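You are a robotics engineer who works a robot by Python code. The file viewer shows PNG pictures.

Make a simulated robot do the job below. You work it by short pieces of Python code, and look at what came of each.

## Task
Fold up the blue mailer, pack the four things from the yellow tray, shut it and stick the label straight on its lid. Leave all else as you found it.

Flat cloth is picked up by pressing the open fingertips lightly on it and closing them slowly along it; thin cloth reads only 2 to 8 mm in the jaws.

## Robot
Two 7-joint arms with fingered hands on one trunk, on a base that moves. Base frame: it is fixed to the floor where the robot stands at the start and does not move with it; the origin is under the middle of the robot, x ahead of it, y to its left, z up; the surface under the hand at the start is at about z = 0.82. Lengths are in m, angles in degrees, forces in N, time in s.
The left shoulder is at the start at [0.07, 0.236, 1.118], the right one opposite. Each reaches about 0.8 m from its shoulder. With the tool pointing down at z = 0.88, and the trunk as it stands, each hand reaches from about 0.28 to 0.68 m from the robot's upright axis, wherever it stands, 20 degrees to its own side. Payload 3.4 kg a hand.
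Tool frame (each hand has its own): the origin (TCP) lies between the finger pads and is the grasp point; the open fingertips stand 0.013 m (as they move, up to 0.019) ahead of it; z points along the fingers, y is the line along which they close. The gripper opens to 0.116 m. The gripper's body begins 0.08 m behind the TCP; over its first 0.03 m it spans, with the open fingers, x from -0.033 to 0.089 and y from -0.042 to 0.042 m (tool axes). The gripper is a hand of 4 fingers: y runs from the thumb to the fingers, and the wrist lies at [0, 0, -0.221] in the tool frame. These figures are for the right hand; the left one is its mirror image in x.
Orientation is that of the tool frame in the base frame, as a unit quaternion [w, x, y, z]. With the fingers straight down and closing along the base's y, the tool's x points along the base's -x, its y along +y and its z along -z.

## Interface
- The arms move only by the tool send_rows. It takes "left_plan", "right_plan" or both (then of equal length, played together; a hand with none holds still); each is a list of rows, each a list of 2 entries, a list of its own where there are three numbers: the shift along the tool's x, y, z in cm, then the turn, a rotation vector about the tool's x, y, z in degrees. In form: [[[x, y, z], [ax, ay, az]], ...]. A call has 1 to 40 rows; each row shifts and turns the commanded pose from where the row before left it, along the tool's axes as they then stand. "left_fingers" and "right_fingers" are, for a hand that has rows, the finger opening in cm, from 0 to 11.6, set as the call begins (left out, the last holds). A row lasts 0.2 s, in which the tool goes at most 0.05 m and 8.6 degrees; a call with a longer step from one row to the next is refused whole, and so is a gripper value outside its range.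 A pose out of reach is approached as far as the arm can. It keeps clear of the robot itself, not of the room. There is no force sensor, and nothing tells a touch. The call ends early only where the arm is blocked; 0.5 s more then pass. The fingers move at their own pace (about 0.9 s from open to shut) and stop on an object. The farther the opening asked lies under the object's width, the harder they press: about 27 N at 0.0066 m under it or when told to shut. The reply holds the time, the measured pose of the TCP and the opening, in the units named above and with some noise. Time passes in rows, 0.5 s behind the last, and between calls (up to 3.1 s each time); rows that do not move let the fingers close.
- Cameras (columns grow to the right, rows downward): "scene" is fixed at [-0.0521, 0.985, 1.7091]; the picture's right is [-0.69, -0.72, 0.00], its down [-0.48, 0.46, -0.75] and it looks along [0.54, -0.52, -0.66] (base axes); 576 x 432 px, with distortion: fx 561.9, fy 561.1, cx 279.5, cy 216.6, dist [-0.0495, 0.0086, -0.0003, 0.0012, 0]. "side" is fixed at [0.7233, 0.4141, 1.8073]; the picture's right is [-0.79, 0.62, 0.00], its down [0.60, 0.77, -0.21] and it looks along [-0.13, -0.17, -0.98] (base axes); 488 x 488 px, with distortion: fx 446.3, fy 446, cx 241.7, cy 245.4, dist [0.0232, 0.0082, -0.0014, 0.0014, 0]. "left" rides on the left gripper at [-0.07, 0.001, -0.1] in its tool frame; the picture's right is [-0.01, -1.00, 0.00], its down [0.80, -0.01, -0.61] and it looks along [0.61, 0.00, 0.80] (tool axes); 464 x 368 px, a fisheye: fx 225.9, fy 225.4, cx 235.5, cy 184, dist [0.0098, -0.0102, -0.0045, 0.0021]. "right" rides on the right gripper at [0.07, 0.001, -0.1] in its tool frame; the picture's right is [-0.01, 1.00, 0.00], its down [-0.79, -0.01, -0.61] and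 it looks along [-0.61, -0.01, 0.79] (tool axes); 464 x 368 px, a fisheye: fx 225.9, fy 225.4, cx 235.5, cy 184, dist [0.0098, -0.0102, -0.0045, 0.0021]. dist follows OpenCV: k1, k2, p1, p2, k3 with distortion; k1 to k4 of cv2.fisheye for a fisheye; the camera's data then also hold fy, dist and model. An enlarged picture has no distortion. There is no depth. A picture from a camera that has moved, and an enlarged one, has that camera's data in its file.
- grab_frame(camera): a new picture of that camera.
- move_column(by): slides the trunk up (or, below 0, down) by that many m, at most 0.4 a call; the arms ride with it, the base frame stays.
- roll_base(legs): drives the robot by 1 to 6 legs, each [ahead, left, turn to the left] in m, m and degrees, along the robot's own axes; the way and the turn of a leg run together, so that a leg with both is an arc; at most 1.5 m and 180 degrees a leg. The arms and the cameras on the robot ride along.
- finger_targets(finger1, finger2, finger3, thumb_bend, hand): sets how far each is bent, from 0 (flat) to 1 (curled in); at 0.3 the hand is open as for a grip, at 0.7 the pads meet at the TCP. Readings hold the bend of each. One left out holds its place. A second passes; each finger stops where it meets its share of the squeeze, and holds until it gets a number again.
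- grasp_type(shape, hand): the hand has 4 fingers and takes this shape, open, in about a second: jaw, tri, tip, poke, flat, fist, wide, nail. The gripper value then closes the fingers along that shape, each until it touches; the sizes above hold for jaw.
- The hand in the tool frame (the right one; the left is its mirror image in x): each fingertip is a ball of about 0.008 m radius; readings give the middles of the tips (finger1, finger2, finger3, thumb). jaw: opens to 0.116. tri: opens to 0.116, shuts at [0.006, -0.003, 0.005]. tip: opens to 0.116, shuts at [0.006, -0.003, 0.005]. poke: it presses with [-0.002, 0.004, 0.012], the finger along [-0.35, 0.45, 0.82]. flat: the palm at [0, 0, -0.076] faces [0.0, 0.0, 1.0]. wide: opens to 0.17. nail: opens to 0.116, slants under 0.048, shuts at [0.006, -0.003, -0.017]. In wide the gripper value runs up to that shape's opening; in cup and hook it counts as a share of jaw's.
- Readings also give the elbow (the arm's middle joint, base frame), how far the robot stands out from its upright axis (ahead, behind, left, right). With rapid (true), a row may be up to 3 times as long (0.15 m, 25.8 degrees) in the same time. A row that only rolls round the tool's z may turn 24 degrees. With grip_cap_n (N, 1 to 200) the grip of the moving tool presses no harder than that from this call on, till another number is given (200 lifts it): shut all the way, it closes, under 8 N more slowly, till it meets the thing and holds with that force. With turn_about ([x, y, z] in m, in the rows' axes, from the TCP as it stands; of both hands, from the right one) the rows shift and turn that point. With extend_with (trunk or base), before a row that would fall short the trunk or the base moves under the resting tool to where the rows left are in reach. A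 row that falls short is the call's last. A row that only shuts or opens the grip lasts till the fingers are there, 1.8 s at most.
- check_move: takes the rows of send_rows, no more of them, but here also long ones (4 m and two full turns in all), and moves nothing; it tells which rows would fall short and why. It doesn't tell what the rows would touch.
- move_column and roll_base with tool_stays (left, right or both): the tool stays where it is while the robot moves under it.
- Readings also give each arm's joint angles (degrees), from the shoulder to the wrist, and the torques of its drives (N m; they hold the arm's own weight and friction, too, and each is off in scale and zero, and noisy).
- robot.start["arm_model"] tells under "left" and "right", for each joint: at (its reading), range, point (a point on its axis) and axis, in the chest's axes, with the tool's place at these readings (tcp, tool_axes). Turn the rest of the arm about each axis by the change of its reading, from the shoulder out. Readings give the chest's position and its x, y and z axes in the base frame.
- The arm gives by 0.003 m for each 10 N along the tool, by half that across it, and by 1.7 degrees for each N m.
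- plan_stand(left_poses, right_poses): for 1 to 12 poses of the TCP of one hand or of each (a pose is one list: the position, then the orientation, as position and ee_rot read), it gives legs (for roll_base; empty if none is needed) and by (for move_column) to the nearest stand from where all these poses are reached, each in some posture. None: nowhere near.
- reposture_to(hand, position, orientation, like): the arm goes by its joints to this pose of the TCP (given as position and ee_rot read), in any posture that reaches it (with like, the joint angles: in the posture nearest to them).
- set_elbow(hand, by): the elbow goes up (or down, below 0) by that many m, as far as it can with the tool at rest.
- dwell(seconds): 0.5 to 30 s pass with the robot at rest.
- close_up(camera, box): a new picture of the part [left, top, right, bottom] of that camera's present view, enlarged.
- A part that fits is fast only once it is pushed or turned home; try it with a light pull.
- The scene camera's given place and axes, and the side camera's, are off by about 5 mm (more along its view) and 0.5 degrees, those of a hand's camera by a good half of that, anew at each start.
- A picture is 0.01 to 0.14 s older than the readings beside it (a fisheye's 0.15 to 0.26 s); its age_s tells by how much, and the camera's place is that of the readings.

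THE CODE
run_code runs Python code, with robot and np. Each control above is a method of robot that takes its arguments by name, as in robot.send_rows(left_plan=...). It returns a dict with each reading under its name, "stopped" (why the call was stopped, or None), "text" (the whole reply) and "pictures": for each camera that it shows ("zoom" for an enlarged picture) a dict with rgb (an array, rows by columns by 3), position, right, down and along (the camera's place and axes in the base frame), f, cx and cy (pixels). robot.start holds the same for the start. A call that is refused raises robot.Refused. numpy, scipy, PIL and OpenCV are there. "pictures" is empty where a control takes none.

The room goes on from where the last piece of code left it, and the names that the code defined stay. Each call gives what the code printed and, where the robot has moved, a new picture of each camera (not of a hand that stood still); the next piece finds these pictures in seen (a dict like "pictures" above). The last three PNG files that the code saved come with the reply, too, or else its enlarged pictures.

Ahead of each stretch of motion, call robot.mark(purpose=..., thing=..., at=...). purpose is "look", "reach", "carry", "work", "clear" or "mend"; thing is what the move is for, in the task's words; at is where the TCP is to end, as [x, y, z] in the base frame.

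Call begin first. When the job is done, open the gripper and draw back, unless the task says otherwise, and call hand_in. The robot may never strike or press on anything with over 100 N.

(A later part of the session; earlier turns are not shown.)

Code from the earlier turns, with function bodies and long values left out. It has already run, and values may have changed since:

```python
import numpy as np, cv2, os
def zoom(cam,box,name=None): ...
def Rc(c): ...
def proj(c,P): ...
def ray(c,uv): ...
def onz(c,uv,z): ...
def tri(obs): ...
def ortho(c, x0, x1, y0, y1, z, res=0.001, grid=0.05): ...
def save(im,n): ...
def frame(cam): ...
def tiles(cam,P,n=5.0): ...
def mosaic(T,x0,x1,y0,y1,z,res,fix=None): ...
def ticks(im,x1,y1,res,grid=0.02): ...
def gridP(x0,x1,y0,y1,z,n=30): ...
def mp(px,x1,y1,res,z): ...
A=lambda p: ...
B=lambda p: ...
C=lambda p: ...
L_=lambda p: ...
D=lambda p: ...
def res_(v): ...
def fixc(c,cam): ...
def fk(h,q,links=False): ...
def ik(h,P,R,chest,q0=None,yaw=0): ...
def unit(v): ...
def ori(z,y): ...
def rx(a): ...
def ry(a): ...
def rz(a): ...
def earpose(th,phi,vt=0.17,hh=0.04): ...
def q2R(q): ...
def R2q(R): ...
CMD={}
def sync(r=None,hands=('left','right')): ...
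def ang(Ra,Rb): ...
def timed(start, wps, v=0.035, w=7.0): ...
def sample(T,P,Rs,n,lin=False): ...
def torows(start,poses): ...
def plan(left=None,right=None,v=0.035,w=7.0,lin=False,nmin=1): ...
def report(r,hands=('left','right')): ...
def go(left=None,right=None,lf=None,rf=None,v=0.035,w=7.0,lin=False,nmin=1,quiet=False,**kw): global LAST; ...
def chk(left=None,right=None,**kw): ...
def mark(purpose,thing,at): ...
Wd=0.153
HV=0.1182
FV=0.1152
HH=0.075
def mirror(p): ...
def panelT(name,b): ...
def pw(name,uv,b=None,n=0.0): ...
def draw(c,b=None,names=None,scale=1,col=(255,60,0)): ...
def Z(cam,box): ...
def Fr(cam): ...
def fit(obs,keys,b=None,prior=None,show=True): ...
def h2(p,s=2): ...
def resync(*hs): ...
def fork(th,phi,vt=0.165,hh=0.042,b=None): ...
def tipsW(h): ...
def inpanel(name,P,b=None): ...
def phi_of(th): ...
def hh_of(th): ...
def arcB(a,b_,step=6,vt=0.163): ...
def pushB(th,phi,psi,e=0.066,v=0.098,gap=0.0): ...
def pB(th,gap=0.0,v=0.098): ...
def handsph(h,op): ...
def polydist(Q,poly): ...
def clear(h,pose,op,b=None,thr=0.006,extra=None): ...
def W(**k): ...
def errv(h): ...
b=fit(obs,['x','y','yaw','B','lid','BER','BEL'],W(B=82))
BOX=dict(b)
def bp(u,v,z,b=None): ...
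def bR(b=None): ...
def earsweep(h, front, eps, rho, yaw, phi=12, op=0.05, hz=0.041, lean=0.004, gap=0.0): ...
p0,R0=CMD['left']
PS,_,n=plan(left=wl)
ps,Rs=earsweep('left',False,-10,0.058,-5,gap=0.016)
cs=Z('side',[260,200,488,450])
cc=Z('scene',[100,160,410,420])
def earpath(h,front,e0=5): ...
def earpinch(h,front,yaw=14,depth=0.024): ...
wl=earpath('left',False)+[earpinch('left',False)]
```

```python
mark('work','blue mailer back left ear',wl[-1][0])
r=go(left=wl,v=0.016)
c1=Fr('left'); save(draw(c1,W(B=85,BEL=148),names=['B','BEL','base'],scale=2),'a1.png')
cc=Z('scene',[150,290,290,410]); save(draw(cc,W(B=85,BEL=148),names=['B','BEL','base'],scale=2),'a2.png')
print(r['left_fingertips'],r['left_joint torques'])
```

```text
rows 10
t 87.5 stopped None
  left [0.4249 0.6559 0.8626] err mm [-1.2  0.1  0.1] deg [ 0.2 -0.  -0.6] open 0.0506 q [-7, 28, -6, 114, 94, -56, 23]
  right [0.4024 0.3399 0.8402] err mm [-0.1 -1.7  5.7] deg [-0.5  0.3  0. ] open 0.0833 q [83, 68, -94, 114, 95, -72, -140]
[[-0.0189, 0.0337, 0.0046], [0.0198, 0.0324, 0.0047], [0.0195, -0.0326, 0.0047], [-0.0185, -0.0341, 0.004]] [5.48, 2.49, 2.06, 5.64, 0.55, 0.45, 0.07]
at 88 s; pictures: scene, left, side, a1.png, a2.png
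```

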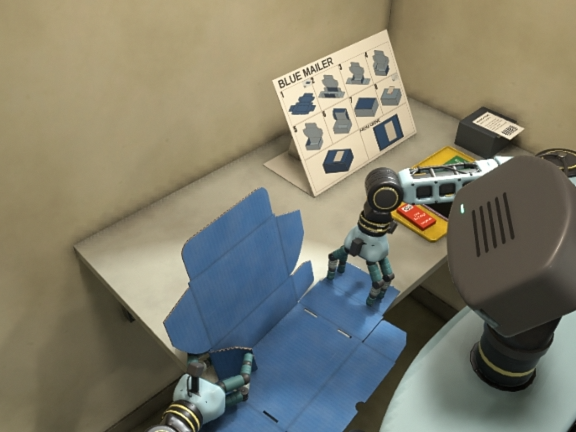

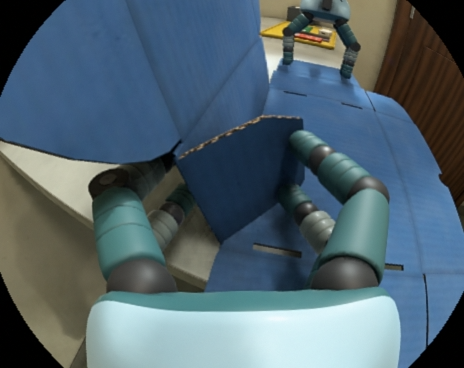

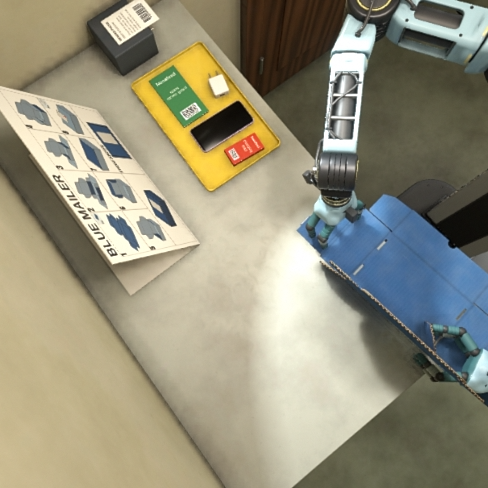

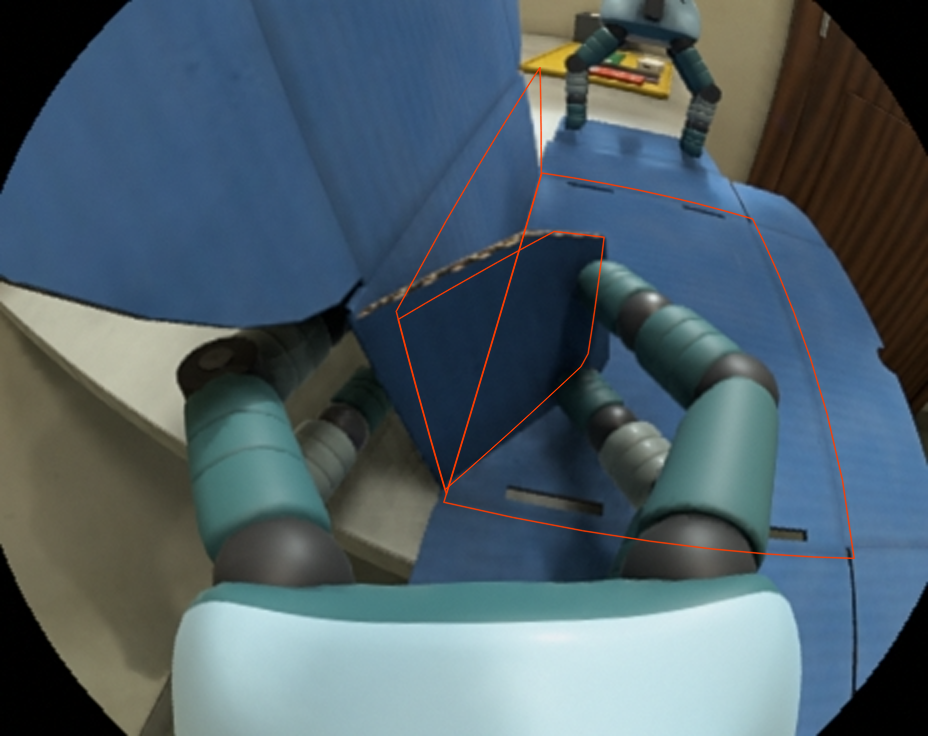

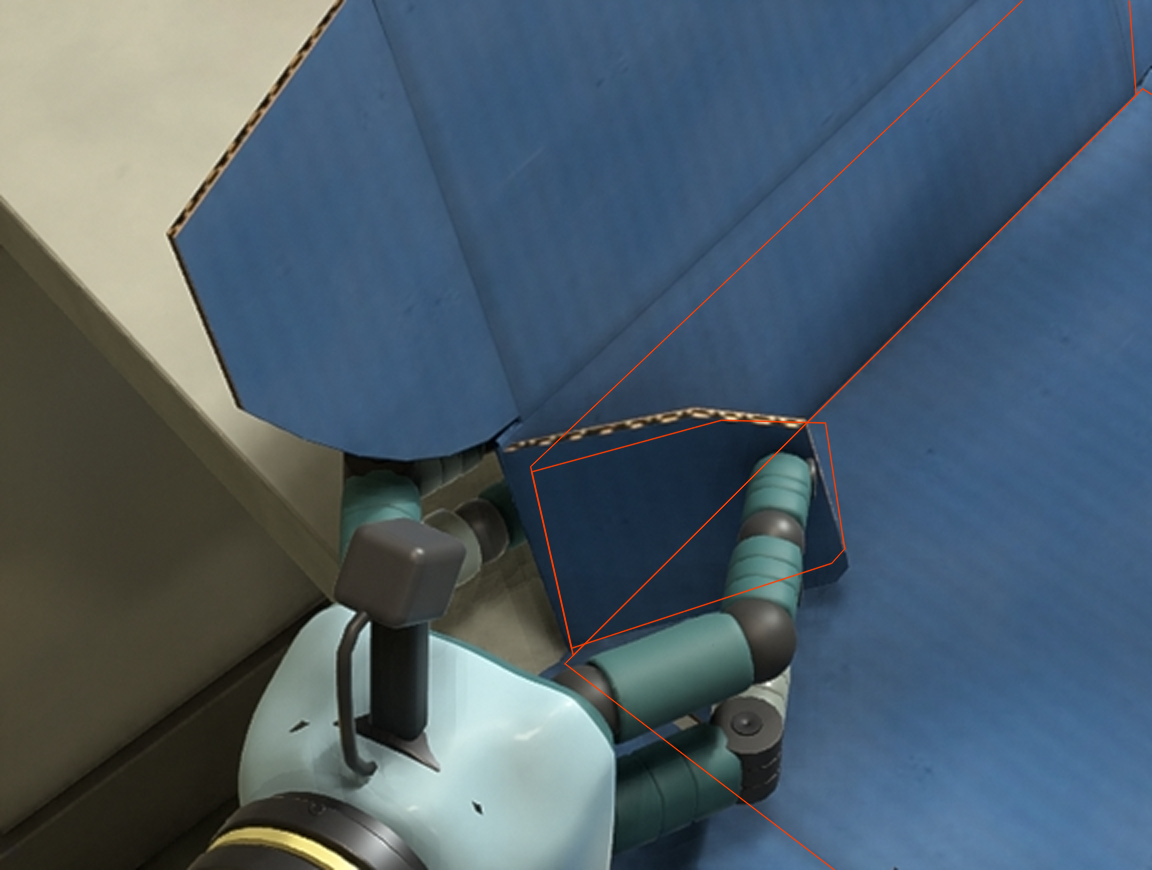

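```python
r=go(left=[CMD['left']],lf=0.3,nmin=3,grip_cap_n=12)
print(r['left_fingertips'],r['left_bend'])
c1=Fr('left'); save(draw(c1,W(B=90,BEL=170),names=['B','BEL','base'],scale=2),'a1.png')
cc=Z('scene',[150,290,290,410]); save(draw(cc,W(B=90,BEL=170),names=['B','BEL','base'],scale=2),'a2.png')
```

```text
rows 3
t 88.8 stopped None
  left [0.425  0.656  0.8625] err mm [-1.1  0.2  0. ] deg [ 0.3 -0.1 -0.3] open 0.0415 q [-7, 28, -6, 114, 94, -56, 23]
  right [0.4025 0.3398 0.8406] err mm [-0.  -1.8  6.1] deg [-0.5 -0.3 -0. ] open 0.0864 q [83, 69, -94, 114, 94, -72, -140]
[[-0.0199, 0.03, 0.0055], [0.0198, 0.0204, 0.0048], [0.0195, -0.0326, 0.0047], [-0.0191, -0.0301, 0.005]] [0.55, 0.62, 0.53, 0.54]
at 89 s; pictures: scene, left, side, a1.png, a2.png
```

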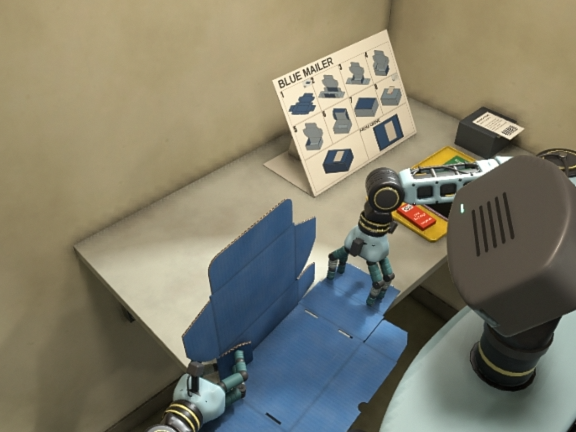

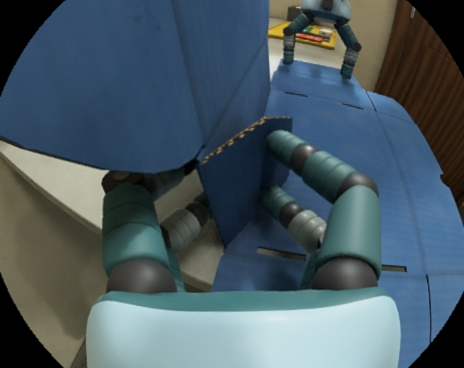

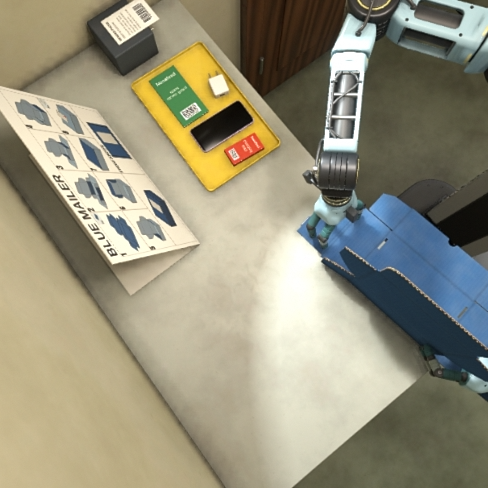

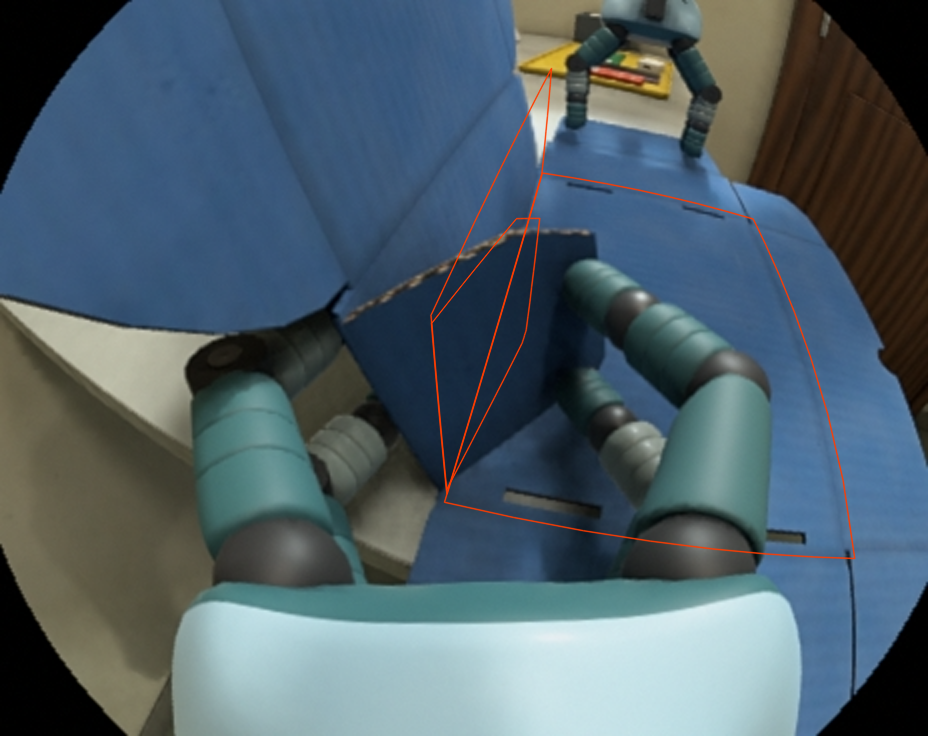

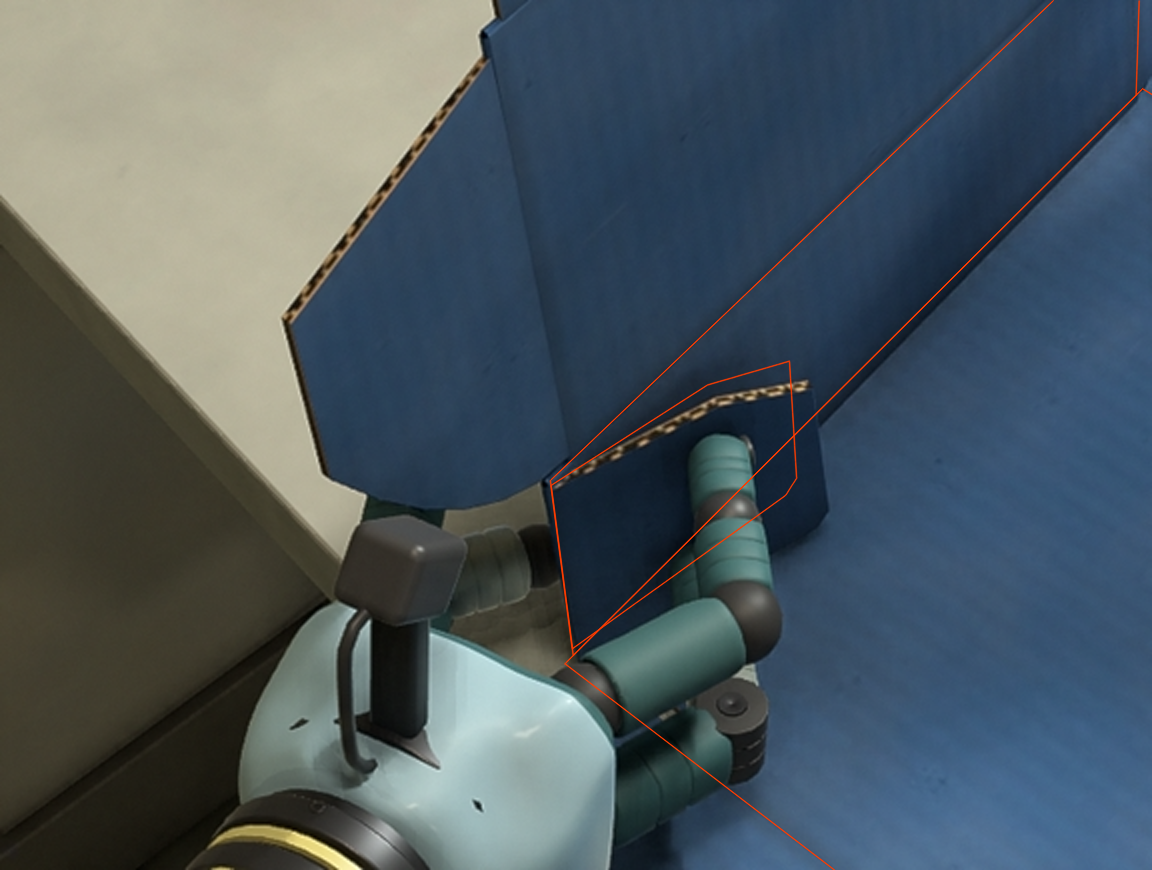

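```python
r=robot.dwell(seconds=2); LAST=r; print(r['time_s'],r['left_opening'],r['left_fingertips'])
c1=Fr('left'); save(draw(c1,W(B=90,BEL=160),names=['B','BEL','base'],scale=2),'a1.png')
cc=Z('scene',[150,290,290,410]); save(draw(cc,W(B=90,BEL=160),names=['B','BEL','base'],scale=2),'a2.png')
```

```text
91.3 0.0187 [[-0.0186, 0.0067, 0.0005], [0.0187, 0.0059, 0.0016], [0.0187, -0.0117, 0.0008], [-0.0186, -0.014, 0.0023]]
at 91 s; pictures: scene, left, side, a1.png, a2.png
```

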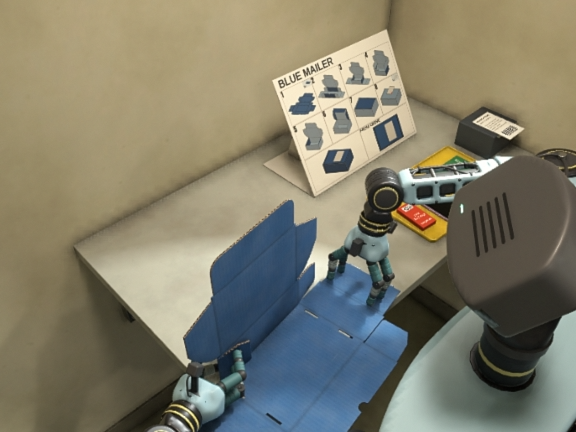

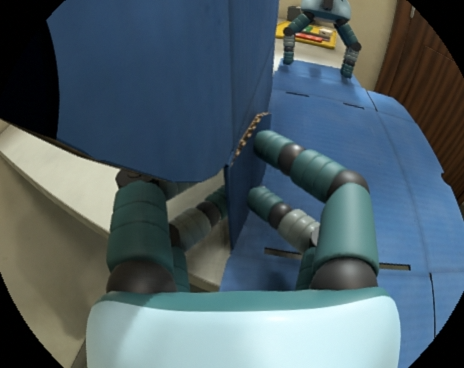

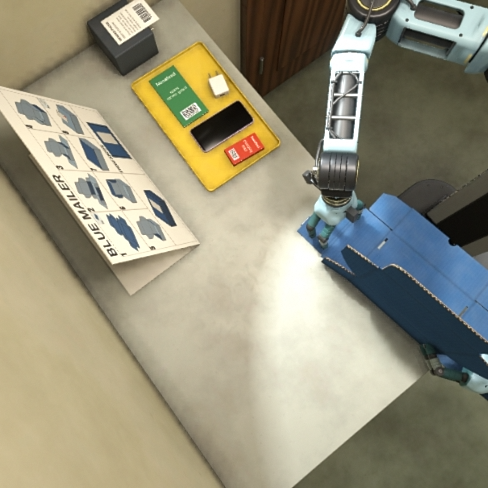

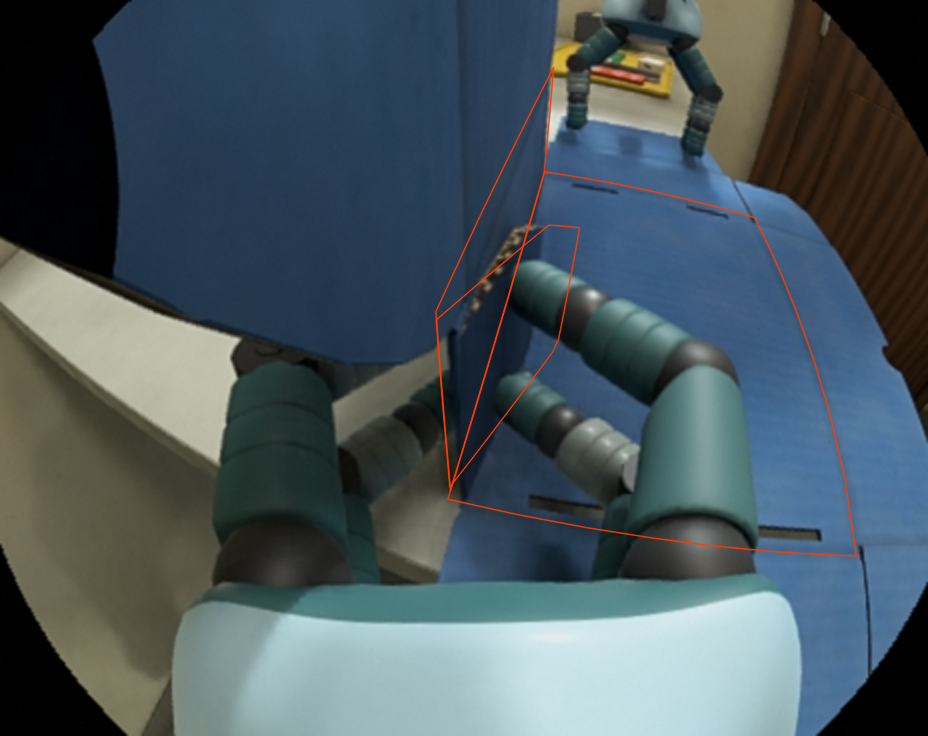

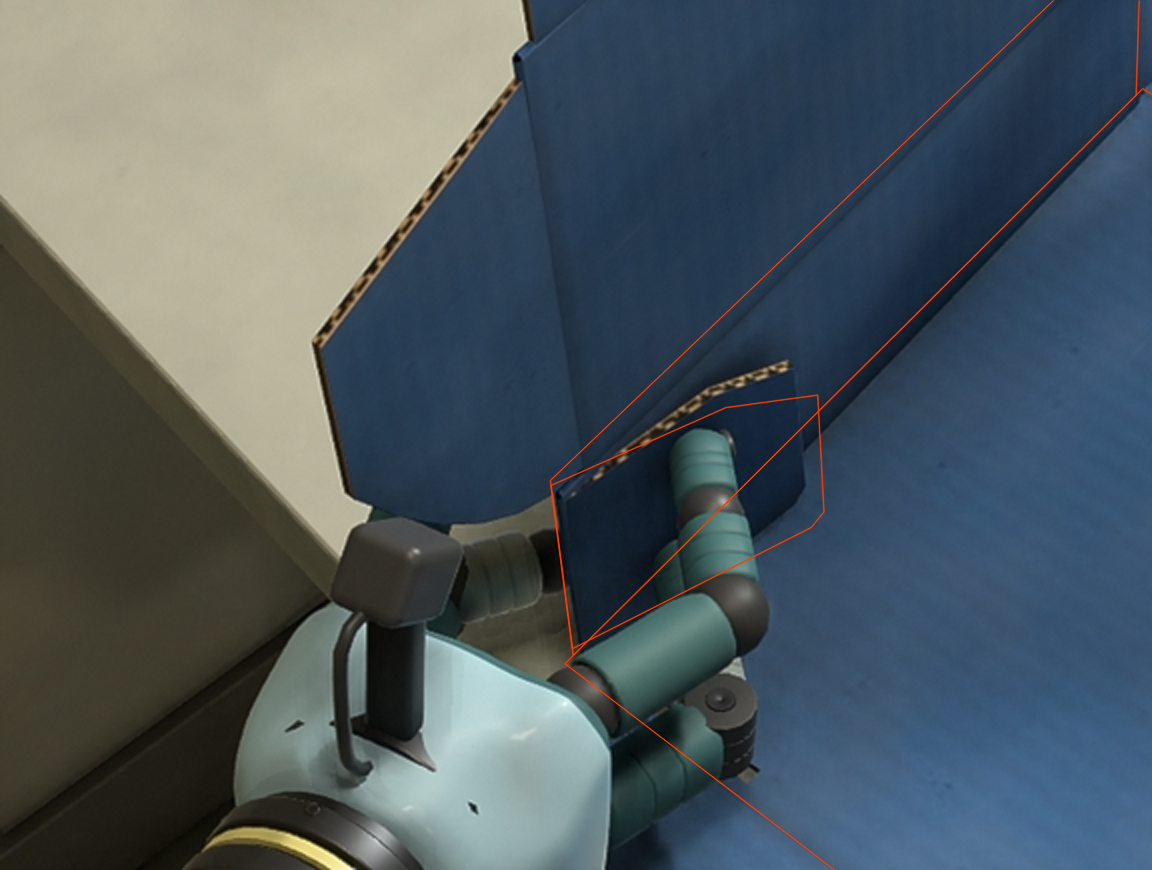

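```python
p0,R0=CMD['left']
pw1=p0+bR()@np.array([-0.004,0.085,0.012])
mark('clear','blue mailer back left ear',pw1)
r=go(left=[(p0+bR()@np.array([0,0.003,0.0]),R0,0.002),(pw1,R0,0.022)],lf=5.0)
cs=Z('side',[280,200,488,430]); cc=Z('scene',[120,170,420,420]); c1=Fr('left')
bb=W(B=81,BEL=95)
save(draw(cs,bb,scale=2),'a1.png'); save(draw(cc,bb,scale=2),'a2.png'); save(draw(c1,bb,scale=2),'a3.png')
```

```text
rows 6
t 93.2 stopped None
  left [0.4091 0.7398 0.8737] err mm [-1.8  0.2 -0.8] deg [ 0.2 -0.1 -0.2] open 0.0493 q [-14, 34, 8, 114, 107, -65, 17]
  right [0.4024 0.34   0.8405] err mm [-0.1 -1.6  6. ] deg [-0.5  0.   0.3] open 0.085 q [83, 68, -94, 114, 95, -72, -140]
at 93 s; pictures: scene, left, side, a1.png, a2.png, a3.png
```

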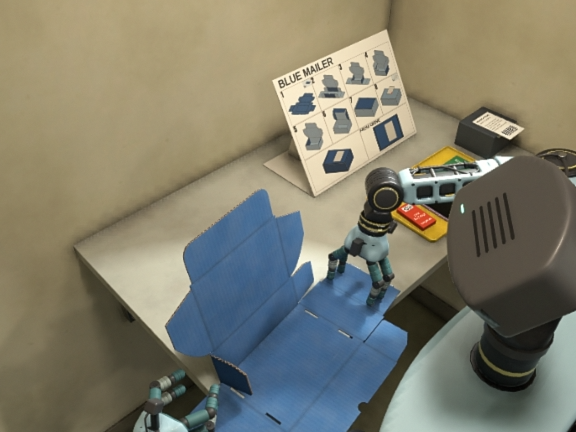

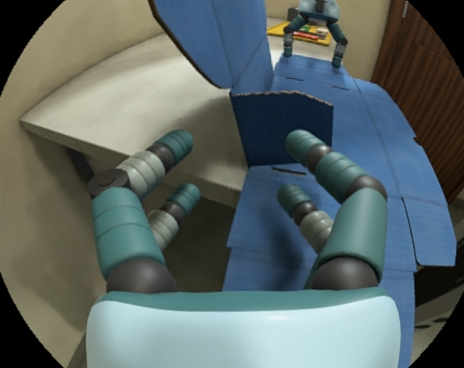

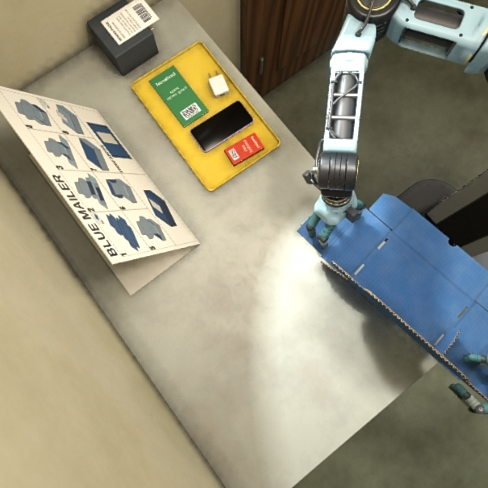

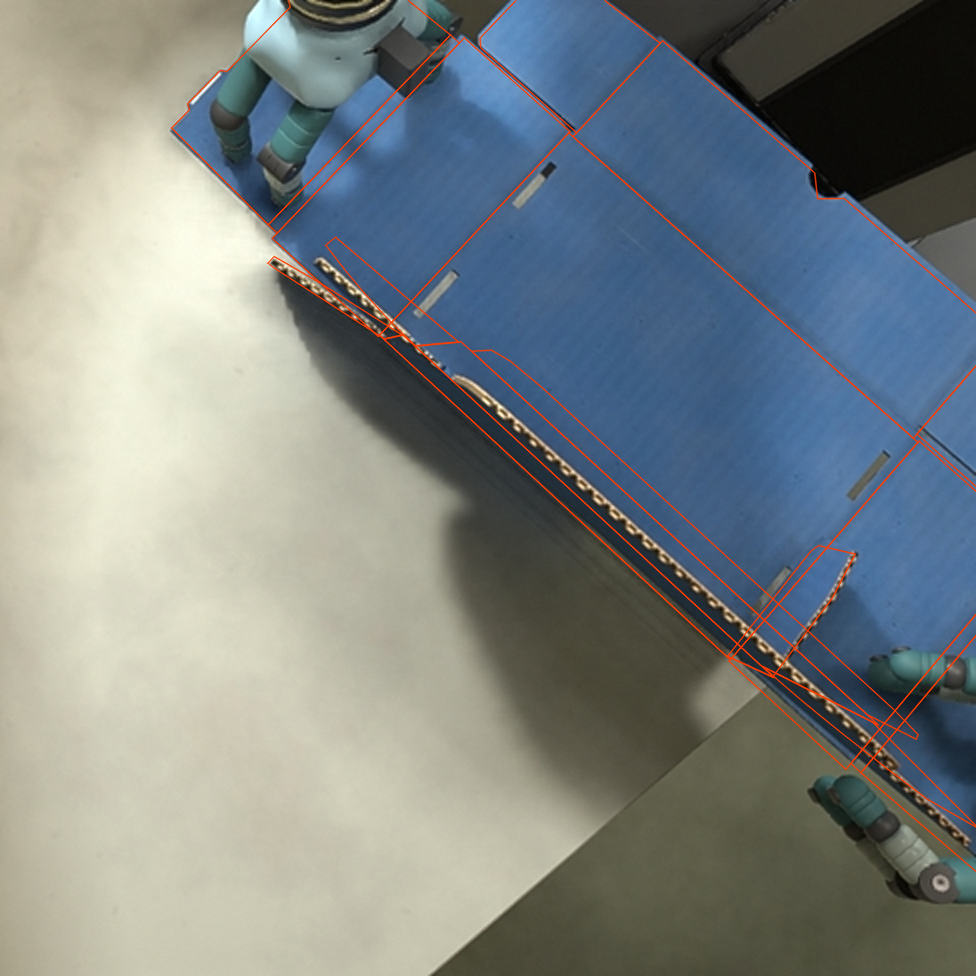

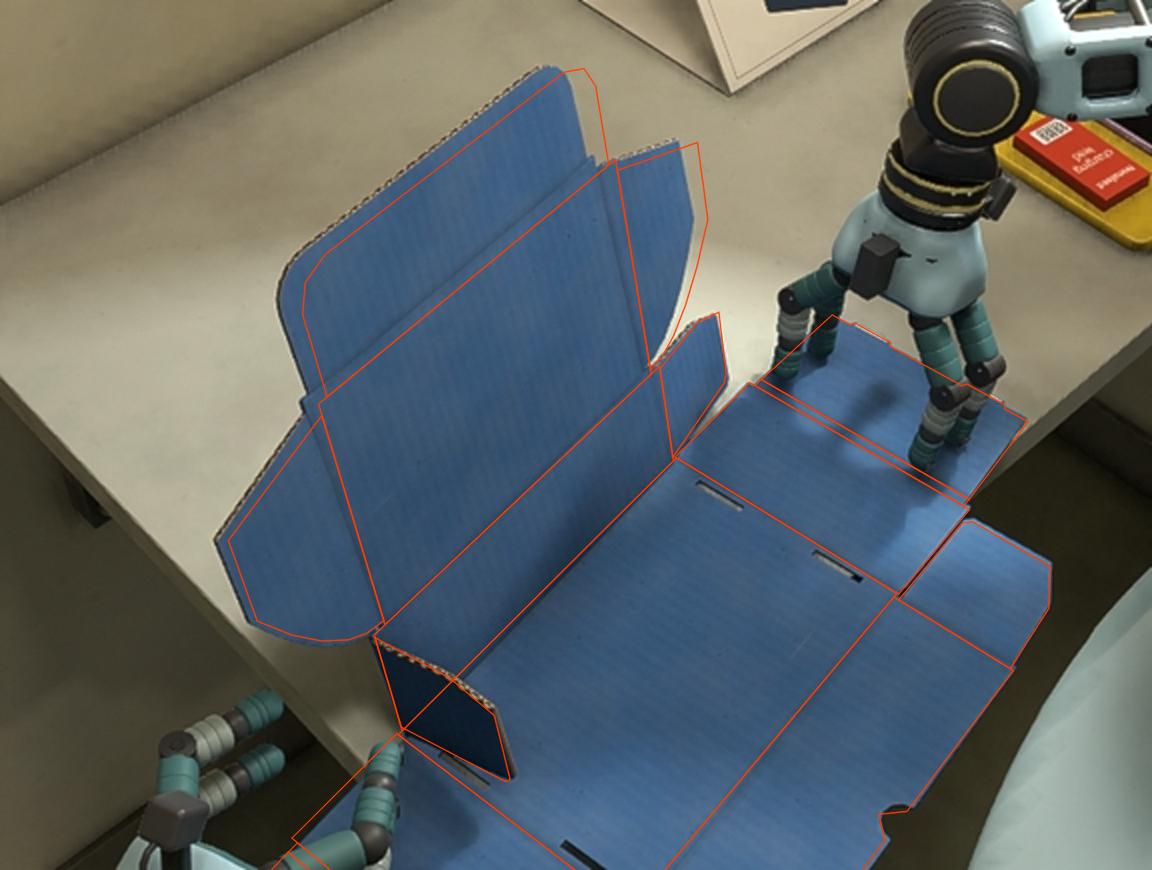

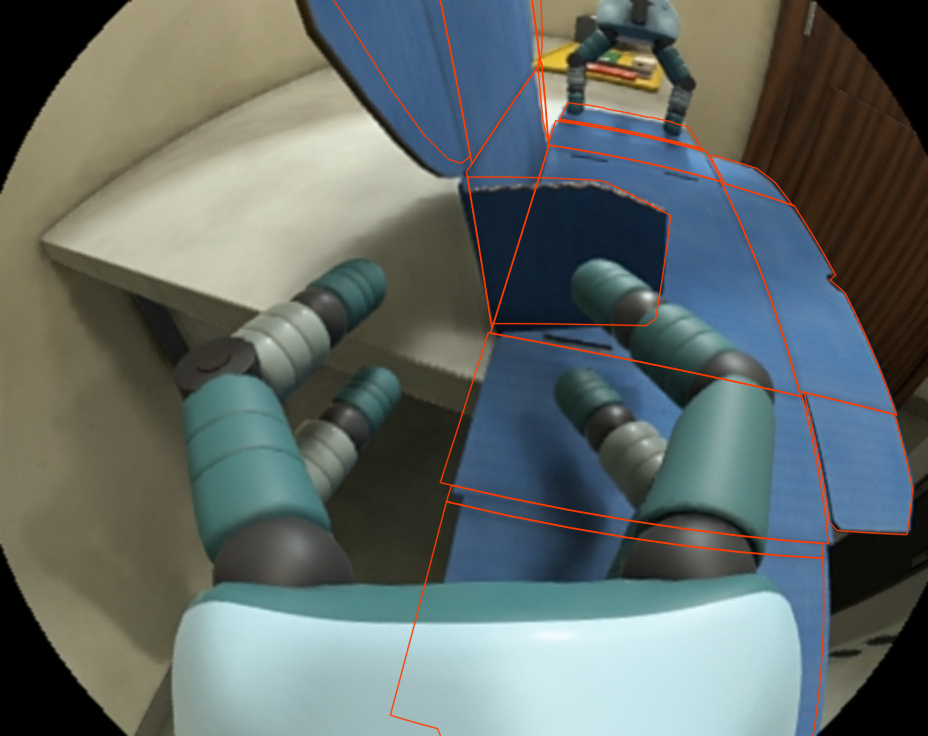

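```python
obs=[(cc,'lid',(0.377,0.1075),h2((301,399))),(cc,'lid',(0.377,-0.1075),h2((593,157))),(cc,'DL',(0.347,0.1725),h2((215,540))),(cc,'DR',(0.347,-0.1725),h2((678,140))),(cc,'BER',(Wd+0.057,-0.187),h2((716,314))),(cc,'BEL',(Wd+0.057,0.187),h2((497,706))),(cc,'BEL',(Wd+0.007,0.187),h2((514,772))),
(cs,'DR',(0.347,-0.1725),h2((318,260))),(cs,'BER',(Wd+0.057,-0.187),h2((275,261))),(cs,'BEL',(Wd+0.057,0.187),h2((855,553))),
(cs,'IR',(0.147,-0.2724),h2((172,130))),(cs,'base',(0.0,HV),h2((922,429))),(cs,'base',(0.0,-HV),h2((574,127))),(cc,'base',(0.153,HV),h2((403,735))),(cc,'FER',(-0.057,-0.187),h2((1052,565))),(cc,'F',(-HH,-FV),h2((1015,670)))]
BOX=fit(obs,['x','y','yaw','B','BER','BEL'],W(B=78,BEL=95))
def pushF(th,v=-0.045,gam=55,e=0.061,gap=0.0,h='left'):
    b=W(F=th); pit=np.radians(np.interp(th,[0,30,90,140],[-8,2,32,52])); g=np.radians(np.interp(th,[0,90,140],[gam,gam-8,gam-18]))
    sv=1 if h=='left' else -1
    z=np.array([np.cos(g)*np.cos(pit),-sv*np.sin(g)*np.cos(pit),-np.sin(pit)]); y=np.array([np.sin(g),sv*np.cos(g),0])
    R=bR()@ori(z,y); nm,C,r=handsph(h,0); Rp,tp=panelT('F',b)
    k=[i for i,n_ in enumerate(nm) if n_.endswith('tip')]; D=(C[k]@R.T)@Rp; i=np.argmax(D[:,2]+1e-4*(-D[:,0]))
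    return pw('F',(-e,v),b,-(0.009+gap))-R@C[k[i]],R
ths=np.arange(0,143,7.1)
for t in ths[::2]:
    p=pushF(t); print(round(t),np.round(p[0],3),clear('left',p,0,W(F=t)))
resync('left'); p0,R0=CMD['left']
pf0,Rf0=pushF(0,gap=0.01)
wl=[(bp(0.04,0.20,0.058),R0),(bp(-0.10,0.16,0.052),rz(20)@R0),(bp(-0.125,0.06,0.0),Rf0),(pf0+bR()@np.array([-0.035,0.03,0]),Rf0),(pf0,Rf0,0.02)]
PS,_,n=plan(left=wl)
print([(i,clear('left',p,max(0,0.05-0.026*i))) for i,p in enumerate(PS['left'])])
chk(left=wl+[pushF(t) for t in ths])
q=LAST['left_joint angles']; ch=np.array(LAST['chest position'])
for p in wl+[pushF(t) for t in ths[::5]]:
    q,e1,e2=ik('left',p[0],p[1],ch,q); P,RT_,pts,ax=fk('left',q,True); print(p[0],np.round(q),round(e1,1),'elbow',np.round(pts[3]+ch,2),'wrist',np.round(pts[5]+ch,2))
```

```text
{'x': 0.2847, 'y': 0.5441, 'yaw': 8.4, 'B': 77.2, 'BER': -8.8, 'BEL': 97.2} res [-0.5, 0.5, 0.3, -1.0, -0.3, -1.0, -0.1, -0.7, -0.2, -0.2, -0.6, 0.5, 1.4, 1.1, 0.5, 0.1, -0.6, -0.7, -0.3, -1.2, 0.1, -0.2, -0.0, 2.8, -2.4, 1.3, -0.2, 3.0, 0.1, 0.2, 1.1, -0.2]
0 [0.235 0.498 0.793] ['F/f1tip 0']
14 [0.222 0.488 0.808] ['F/f1tip 0']
28 [0.224 0.489 0.824] ['F/f1kn -0']
43 [0.23  0.492 0.838] ['F/f1kn -2']
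57 [0.238 0.494 0.851] ['F/f1kn -0']
71 [0.249 0.497 0.861] ['F/f1tip -0']
85 [0.262 0.5   0.867] ['F/f1tip -0']
99 [0.275 0.502 0.871] ['F/f1tip -0']
114 [0.289 0.504 0.87 ] ['F/f1tip 0']
128 [0.302 0.506 0.866] ['F/f1tip 0']
142 [0.34  0.493 0.882] ['F/f2tip 0']
[(0, []), (1, []), (2, []), (3, []), (4, []), (5, []), (6, []), (7, []), (8, []), (9, []), (10, []), (11, []), (12, []), (13, []), (14, []), (15, [])]
26 left hand would fall short: row 6, 7, 20, 21, 22, 23, 24, 25, 26 (row 6: joint 4 at its end (1 is at the shoulder); short by 0.037 m and 4.0 degrees; another posture of the arm reaches the last pose; with extend_with the robot looks for a place from which the rows are in reach)
left fingertips at the last pose, as now bent (base frame): [[0.373, 0.513, 0.89], [0.346, 0.526, 0.866], [0.316, 0.47, 0.865], [0.341, 0.455, 0.889]]
[0.295  0.7478 0.8795] [-38.  19.  25. 131. 105. -76.  13.] 0.0 elbow [-0.09  0.91  0.9 ] wrist [0.22 0.95 0.93]
[0.1624 0.6878 0.8735] [-66. -23.  27. 144.  97. -89. -11.] 25.8 elbow [-0.17  0.71  0.99] wrist [0.06 0.88 0.9 ]
[0.1523 0.5852 0.8215] [-66. -23.   3. 114. 107. -82. -48.] 17.6 elbow [-0.17  0.7   0.99] wrist [0.02 0.75 0.76]
[0.1961 0.5224 0.783 ] [-56.  -1. -22. 108. 128. -47. -66.] 0.0 elbow [-0.16  0.79  0.95] wrist [0.05 0.68 0.75]
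[0.2351 0.4979 0.783 ] [-47.   2. -28. 105. 133. -38. -67.] 0.0 elbow [-0.13  0.8   0.91] wrist [0.08 0.66 0.75]
[0.2351 0.4979 0.793 ] [-47.   2. -29. 107. 133. -36. -67.] 0.0 elbow [-0.13  0.8   0.92] wrist [0.08 0.66 0.76]
[0.2267 0.4903 0.8311] [-53.   9. -40. 125. 118.  -9. -55.] 0.0 elbow [-0.15  0.83  0.94] wrist [0.07 0.64 0.85]
[0.2489 0.4971 0.8606] [-27.  22. -61. 140. 141.  44. -65.] 0.0 elbow [-0.06  0.89  0.88] wrist [0.09 0.63 0.95]
[0.2824 0.5035 0.8708] [-19.   5. -60. 141. 152.  75. -79.] 0.0 elbow [-0.03  0.81  0.86] wrist [0.14 0.6  1.01]
[0.3399 0.4931 0.8818] [ -5. -15. -52. 128. 155.  98. -82.] 0.0 elbow [0.05 0.72 0.86] wrist [0.22 0.56 1.06]
at 93 s; pictures: scene, side
```

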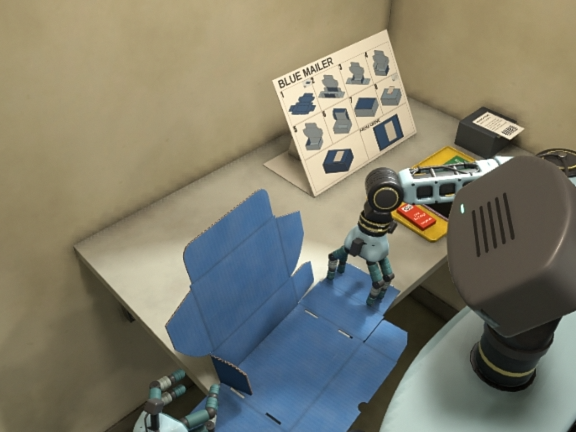

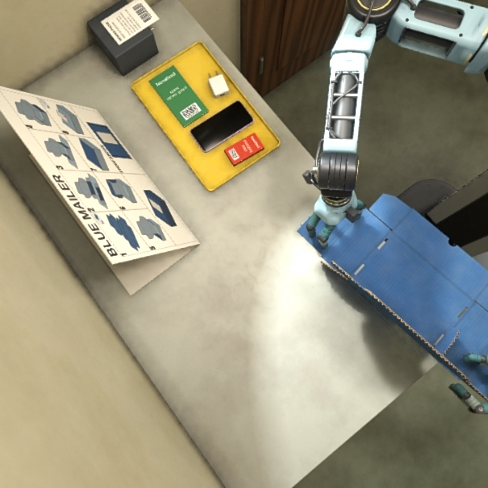

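```python
def iktest(h,poses,dx=0,dy=0,dz=0):
    q=LAST[h+'_joint angles']; ch=np.array(LAST['chest position'])+[dx,dy,dz]
    for p in poses:
        q,e1,e2=ik(h,p[0],p[1],ch,q); P,RT_,pts,ax=fk(h,q,True); print(np.round(p[0],3),np.round(q),round(e1,1),'elbow',np.round(pts[3]+ch,2),'wrist',np.round(pts[5]+ch,2))
def shifted(wps,dx,dy=0,dz=0): return [(np.array(w[0])-[dx,dy,dz],)+tuple(w[1:]) for w in wps]
dx=-0.14
wl=[(bp(-0.10,0.17,0.05),rz(25)@R0),(bp(-0.125,0.05,-0.01),Rf0),(pf0+bR()@np.array([-0.03,0.03,0]),Rf0),(pf0,Rf0,0.02)]
iktest('left',wl+[pushF(t) for t in ths[::4]],dx)
chk(left=shifted(wl+[pushF(t) for t in ths],dx))
iktest('right',[CMD['right'],earsweep('right',False,0,0.056,-3),earpinch('right',False)],dx)
```

```text
[0.161 0.698 0.872] [-57.  19.   7. 144.  92. -33.  10.] 4.0 elbow [-0.29  0.9   0.96] wrist [0.01 0.85 0.91]
[0.154 0.575 0.812] [-44.   5. -16. 115. 122. -39. -43.] 0.0 elbow [-0.26  0.82  0.9 ] wrist [0.   0.73 0.78]
[0.201 0.523 0.783] [-30.   1. -23. 101. 126. -34. -48.] 0.0 elbow [-0.21  0.8   0.87] wrist [0.05 0.68 0.75]
[0.235 0.498 0.783] [-23.  -2. -25.  95. 125. -31. -48.] 0.0 elbow [-0.17  0.79  0.86] wrist [0.08 0.66 0.75]
[0.235 0.498 0.793] [-23.  -1. -26.  97. 124. -29. -46.] 0.0 elbow [-0.17  0.79  0.86] wrist [0.08 0.66 0.76]
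[0.224 0.489 0.824] [-20.  12. -40. 113.  58.  -4.  28.] 0.0 elbow [-0.16  0.84  0.86] wrist [0.07 0.64 0.83]
[0.238 0.494 0.851] [-12.  14. -45. 125.  -9. -32. 100.] 0.0 elbow [-0.13  0.86  0.85] wrist [0.08 0.64 0.91]
[0.262 0.5   0.867] [  4.  13. -48. 127.  -3. -61. 106.] 0.0 elbow [-0.05  0.85  0.85] wrist [0.11 0.62 0.98]
[0.289 0.504 0.87 ] [ 20.  10. -51. 121.   4. -80. 115.] 0.0 elbow [0.02 0.83 0.87] wrist [0.15 0.6  1.02]
[0.34  0.493 0.882] [ 42.   6. -55. 104.  19. -89. 125.] 0.0 elbow [0.11 0.81 0.93] wrist [0.22 0.56 1.06]
22 left hand would fall short: row 4, 17, 18, 19, 20, 21, 22 (row 4: joint 4 at its end (1 is at the shoulder); short by 0.011 m and 2.0 degrees; another posture of the arm reaches the last pose; with extend_with the robot looks for a place from which the rows are in reach)
left fingertips at the last pose, as now bent (base frame): [[0.513, 0.513, 0.89], [0.486, 0.526, 0.866], [0.456, 0.47, 0.866], [0.481, 0.454, 0.889]]
[0.403 0.342 0.834] [  76.   43.  -80.   71.   94.  -81. -157.] 0.0 elbow [0.12 0.17 1.07] wrist [0.41 0.28 1.05]
[0.507 0.401 0.864] [ 68.  18. -52.  11. 128. -91. -19.] 49.8 elbow [0.16 0.27 1.04] wrist [0.45 0.2  0.95]
[0.448 0.476 0.862] [ 49.  17. -26.  39. 109. -81.  -5.] 0.0 elbow [0.13 0.26 0.97] wrist [0.43 0.26 0.91]
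at 93 s; pictures: scene, side
```

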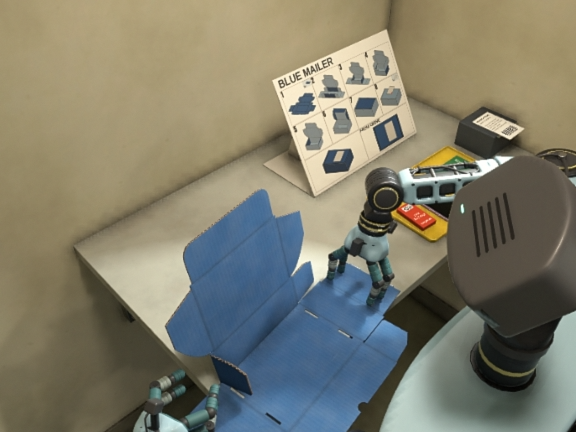

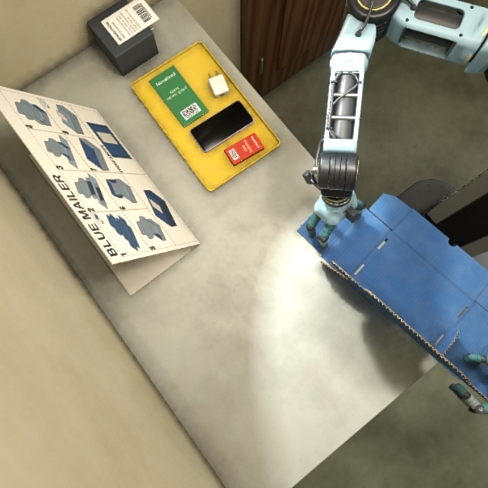

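```python
def viastand(wps,dx,dy,dyaw,dz=0):
    c=np.array(LAST['chest position']); c=np.array([c[0],c[1],0]); Rz=rz(-dyaw)
    return [(Rz@(np.array(w[0])-c-[dx,dy,dz])+c,Rz@w[1])+tuple(w[2:]) for w in wps]
def pushF(th,v=-0.045,e=0.061,gap=0.0,h='left'):
    b=W(F=th); pit=np.radians(np.interp(th,PT[0],PT[1])); g=np.radians(np.interp(th,GT[0],GT[1]))
    sv=1 if h=='left' else -1
    z=np.array([np.cos(g)*np.cos(pit),-sv*np.sin(g)*np.cos(pit),-np.sin(pit)]); y=np.array([np.sin(g),sv*np.cos(g),0])
    R=bR()@rx(0)@ry(np.interp(th,RO[0],RO[1]))@ori(z,y); nm,C,r=handsph(h,0); Rp,tp=panelT('F',b)
    k=[i for i,n_ in enumerate(nm) if n_.endswith('tip')]; D=(C[k]@R.T)@Rp; i=np.argmax(D[:,2]+0.15*(-D[:,0])*0)
    p=pw('F',(-e,v),b,-(0.009+gap))-R@C[k[i]]
    Q=inpanel('F',p+C@R.T,b); on=(Q[:,0]>-0.078)&(Q[:,0]<0)&(Q[:,1]<0.19)
    pen=max(0,(Q[on,2]+r[on]+0.001+gap).max())
    return p-Rp[:,2]*pen,R
# hand rolls with the wall for the second half: side of the fingers on the wall
PT=([0,60,140],[-8,0,0]); GT=([0,60,140],[62,62,66]); RO=([0,40,90,140],[0,0,25,70])
for t in ths[::2]:
    p=pushF(t); print(round(t),np.round(p[0],3),np.round(p[1][:,2],2),clear('left',p,0,W(F=t),thr=0.004))
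for st in [(-0.07,0,17),(-0.09,0,17),(-0.1,-0.03,20)]:
    pf0,Rf0=pushF(0,gap=0.01)
    wl=[(bp(-0.09,0.15,0.05),rz(15)@R0),(bp(-0.12,0.04,0.0),Rf0),(pf0+bR()@np.array([-0.03,0.025,0]),Rf0),(pf0,Rf0,0.02)]
    print(st); chk(left=viastand(wl+[pushF(t) for t in ths],*st))
    iktest('left',viastand(wl[:2]+[pushF(t) for t in ths[::5]],*st))
    iktest('right',viastand([CMD['right'],earsweep('right',False,0,0.056,-3),earpinch('right',False)],*st))
```

```text
0 [0.223 0.488 0.793] [ 0.59 -0.8   0.14] ['F/f1tip 0']
14 [0.222 0.488 0.808] [ 0.59 -0.8   0.11] ['F/f1tip 0']
28 [0.225 0.489 0.823] [ 0.59 -0.8   0.07] ['F/f1kn 0']
43 [0.23  0.491 0.836] [ 0.59 -0.8   0.03] ['F/f1kn 0']
57 [0.237 0.492 0.849] [ 0.59 -0.81 -0.06] ['F/f1kn -0']
71 [0.246 0.494 0.859] [ 0.57 -0.81 -0.12] ['F/f1kn -0']
85 [0.258 0.496 0.867] [ 0.54 -0.82 -0.17] ['F/f1kn 0']
99 [0.27  0.497 0.873] [ 0.49 -0.84 -0.24] ['F/f1kn -0']
114 [0.283 0.499 0.877] [ 0.42 -0.85 -0.31] ['F/f1kn 0']
128 [0.296 0.501 0.877] [ 0.34 -0.87 -0.36] ['F/f1kn -0']
142 [0.308 0.503 0.873] [ 0.27 -0.88 -0.38] ['F/f1kn -0']
(-0.07, 0, 17)
26 every row is in reach
left fingertips at the last pose, as now bent (base frame): [[0.372, 0.395, 0.849], [0.336, 0.399, 0.836], [0.313, 0.376, 0.891], [0.348, 0.371, 0.905]]
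[0.264 0.598 0.872] [-37.  42. -13. 141.  89. -34.  21.] 0.0 elbow [-0.05  0.99  0.94] wrist [0.19 0.8  0.92]
[0.218 0.494 0.822] [-35.  19. -33. 115. 117. -38. -34.] 0.0 elbow [-0.08  0.88  0.89] wrist [0.14 0.7  0.79]
[0.255 0.401 0.793] [-20.   5. -42.  96. 116. -34. -37.] 0.0 elbow [-0.02  0.81  0.85] wrist [0.18 0.61 0.76]
[0.26  0.401 0.83 ] [-14.  14. -51. 108. 101. -19. -13.] 0.0 elbow [0.   0.85 0.85] wrist [0.19 0.61 0.82]
[0.279 0.399 0.859] [  1.  20. -60. 119.  37. -20.  78.] 0.0 elbow [0.07 0.88 0.85] wrist [0.21 0.61 0.89]
[0.309 0.395 0.875] [ 10.  15. -54. 118.  45. -41. 101.] 0.0 elbow [0.11 0.85 0.86] wrist [0.27 0.6  0.94]
[0.341 0.391 0.873] [ 23.  11. -51. 106.  64. -53. 120.] 0.0 elbow [0.17 0.84 0.88] wrist [0.34 0.6  0.96]
[0.384 0.208 0.834] [  33.   87.  -45.  111.   96.  -72. -146.] 0.0 elbow [0.08 0.06 1.1 ] wrist [0.37 0.15 1.05]
[0.501 0.234 0.864] [  47.   41.  -25.   29.  120. -106.  -17.] 0.0 elbow [0.22 0.16 0.99] wrist [0.48 0.02 0.91]
[0.467 0.324 0.862] [  0.  44.   0.  91. 121. -68.   6.] 0.0 elbow [0.08 0.14 0.92] wrist [0.38 0.12 0.91]
(-0.09, 0, 17)
25 every row is in reach
left fingertips at the last pose, as now bent (base frame): [[0.391, 0.389, 0.849], [0.356, 0.393, 0.836], [0.332, 0.371, 0.891], [0.367, 0.365, 0.905]]
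[0.283 0.592 0.872] [-31.  40. -16. 139.  86. -36.  25.] 0.0 elbow [-0.04  0.98  0.92] wrist [0.21 0.8  0.92]
[0.237 0.488 0.822] [-31.  17. -33. 113. 115. -38. -30.] 0.0 elbow [-0.07  0.87  0.88] wrist [0.16 0.69 0.79]
[0.274 0.395 0.793] [-17.   4. -42.  93. 116. -33. -35.] 0.0 elbow [-0.01  0.8   0.85] wrist [0.2  0.6  0.76]
[0.279 0.395 0.83 ] [-11.  12. -50. 105. 101. -20. -11.] 0.0 elbow [0.02 0.84 0.85] wrist [0.21 0.6  0.82]
[0.298 0.394 0.859] [  5.  19. -60. 115.  40. -20.  78.] 0.0 elbow [0.09 0.87 0.85] wrist [0.23 0.6  0.89]
[0.328 0.389 0.875] [ 14.  14. -55. 114.  48. -39. 101.] 0.0 elbow [0.13 0.85 0.86] wrist [0.28 0.6  0.94]
[0.36  0.385 0.873] [ 28.  10. -53. 101.  68. -51. 119.] 0.0 elbow [0.19 0.83 0.89] wrist [0.36 0.59 0.96]
[0.403 0.202 0.834] [  47.   84.  -57.  106.   96.  -74. -148.] 0.0 elbow [0.1  0.06 1.09] wrist [0.39 0.15 1.05]
[0.52  0.228 0.864] [  60.   38.  -49.   11.  133. -107.  -24.] 5.2 elbow [0.26 0.18 1.02] wrist [0.49 0.02 0.91]
[0.486 0.318 0.862] [  6.  47.  -6.  85. 125. -67.   4.] 0.0 elbow [0.1  0.14 0.93] wrist [0.4  0.12 0.91]
(-0.1, -0.03, 20)
25 every row is in reach
left fingertips at the last pose, as now bent (base frame): [[0.401, 0.393, 0.849], [0.366, 0.399, 0.836], [0.341, 0.377, 0.891], [0.376, 0.37, 0.905]]
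[0.303 0.601 0.871] [-26.  36. -12. 134.  91. -45.  23.] 0.0 elbow [-0.02  0.96  0.91] wrist [0.24 0.81 0.92]
[0.252 0.5   0.821] [-28.  18. -30. 112. 114. -43. -25.] 0.0 elbow [-0.05  0.88  0.87] wrist [0.19 0.71 0.79]
[0.284 0.404 0.793] [-14.   5. -41.  93. 115. -37. -31.] 0.0 elbow [0.01 0.81 0.85] wrist [0.22 0.61 0.76]
[0.289 0.405 0.83 ] [ -8.  13. -48. 105. 102. -24.  -9.] 0.0 elbow [0.03 0.85 0.85] wrist [0.23 0.62 0.82]
[0.308 0.402 0.859] [ 10.  22. -61. 114.  52. -19.  72.] 0.0 elbow [0.11 0.88 0.86] wrist [0.25 0.61 0.89]
[0.338 0.396 0.875] [ 18.  16. -54. 112.  57. -40.  95.] 0.0 elbow [0.15 0.86 0.87] wrist [0.31 0.61 0.94]
[0.37  0.39  0.873] [ 31.  11. -54.  97.  76. -52. 113.] 0.0 elbow [0.21 0.84 0.9 ] wrist [0.38 0.59 0.96]
[0.403 0.206 0.834] [  47.   84.  -57.  107.   95.  -73. -144.] 0.0 elbow [0.1  0.06 1.09] wrist [0.39 0.15 1.05]
[0.521 0.225 0.864] [  59.   38.  -45.   11.  131. -106.  -24.] 1.8 elbow [0.26 0.18 1.02] wrist [0.49 0.01 0.91]
[0.492 0.316 0.862] [  5.  47.  -5.  87. 124. -64.   5.] 0.0 elbow [0.09 0.14 0.93] wrist [0.4  0.12 0.91]
at 93 s; pictures: scene, side
```

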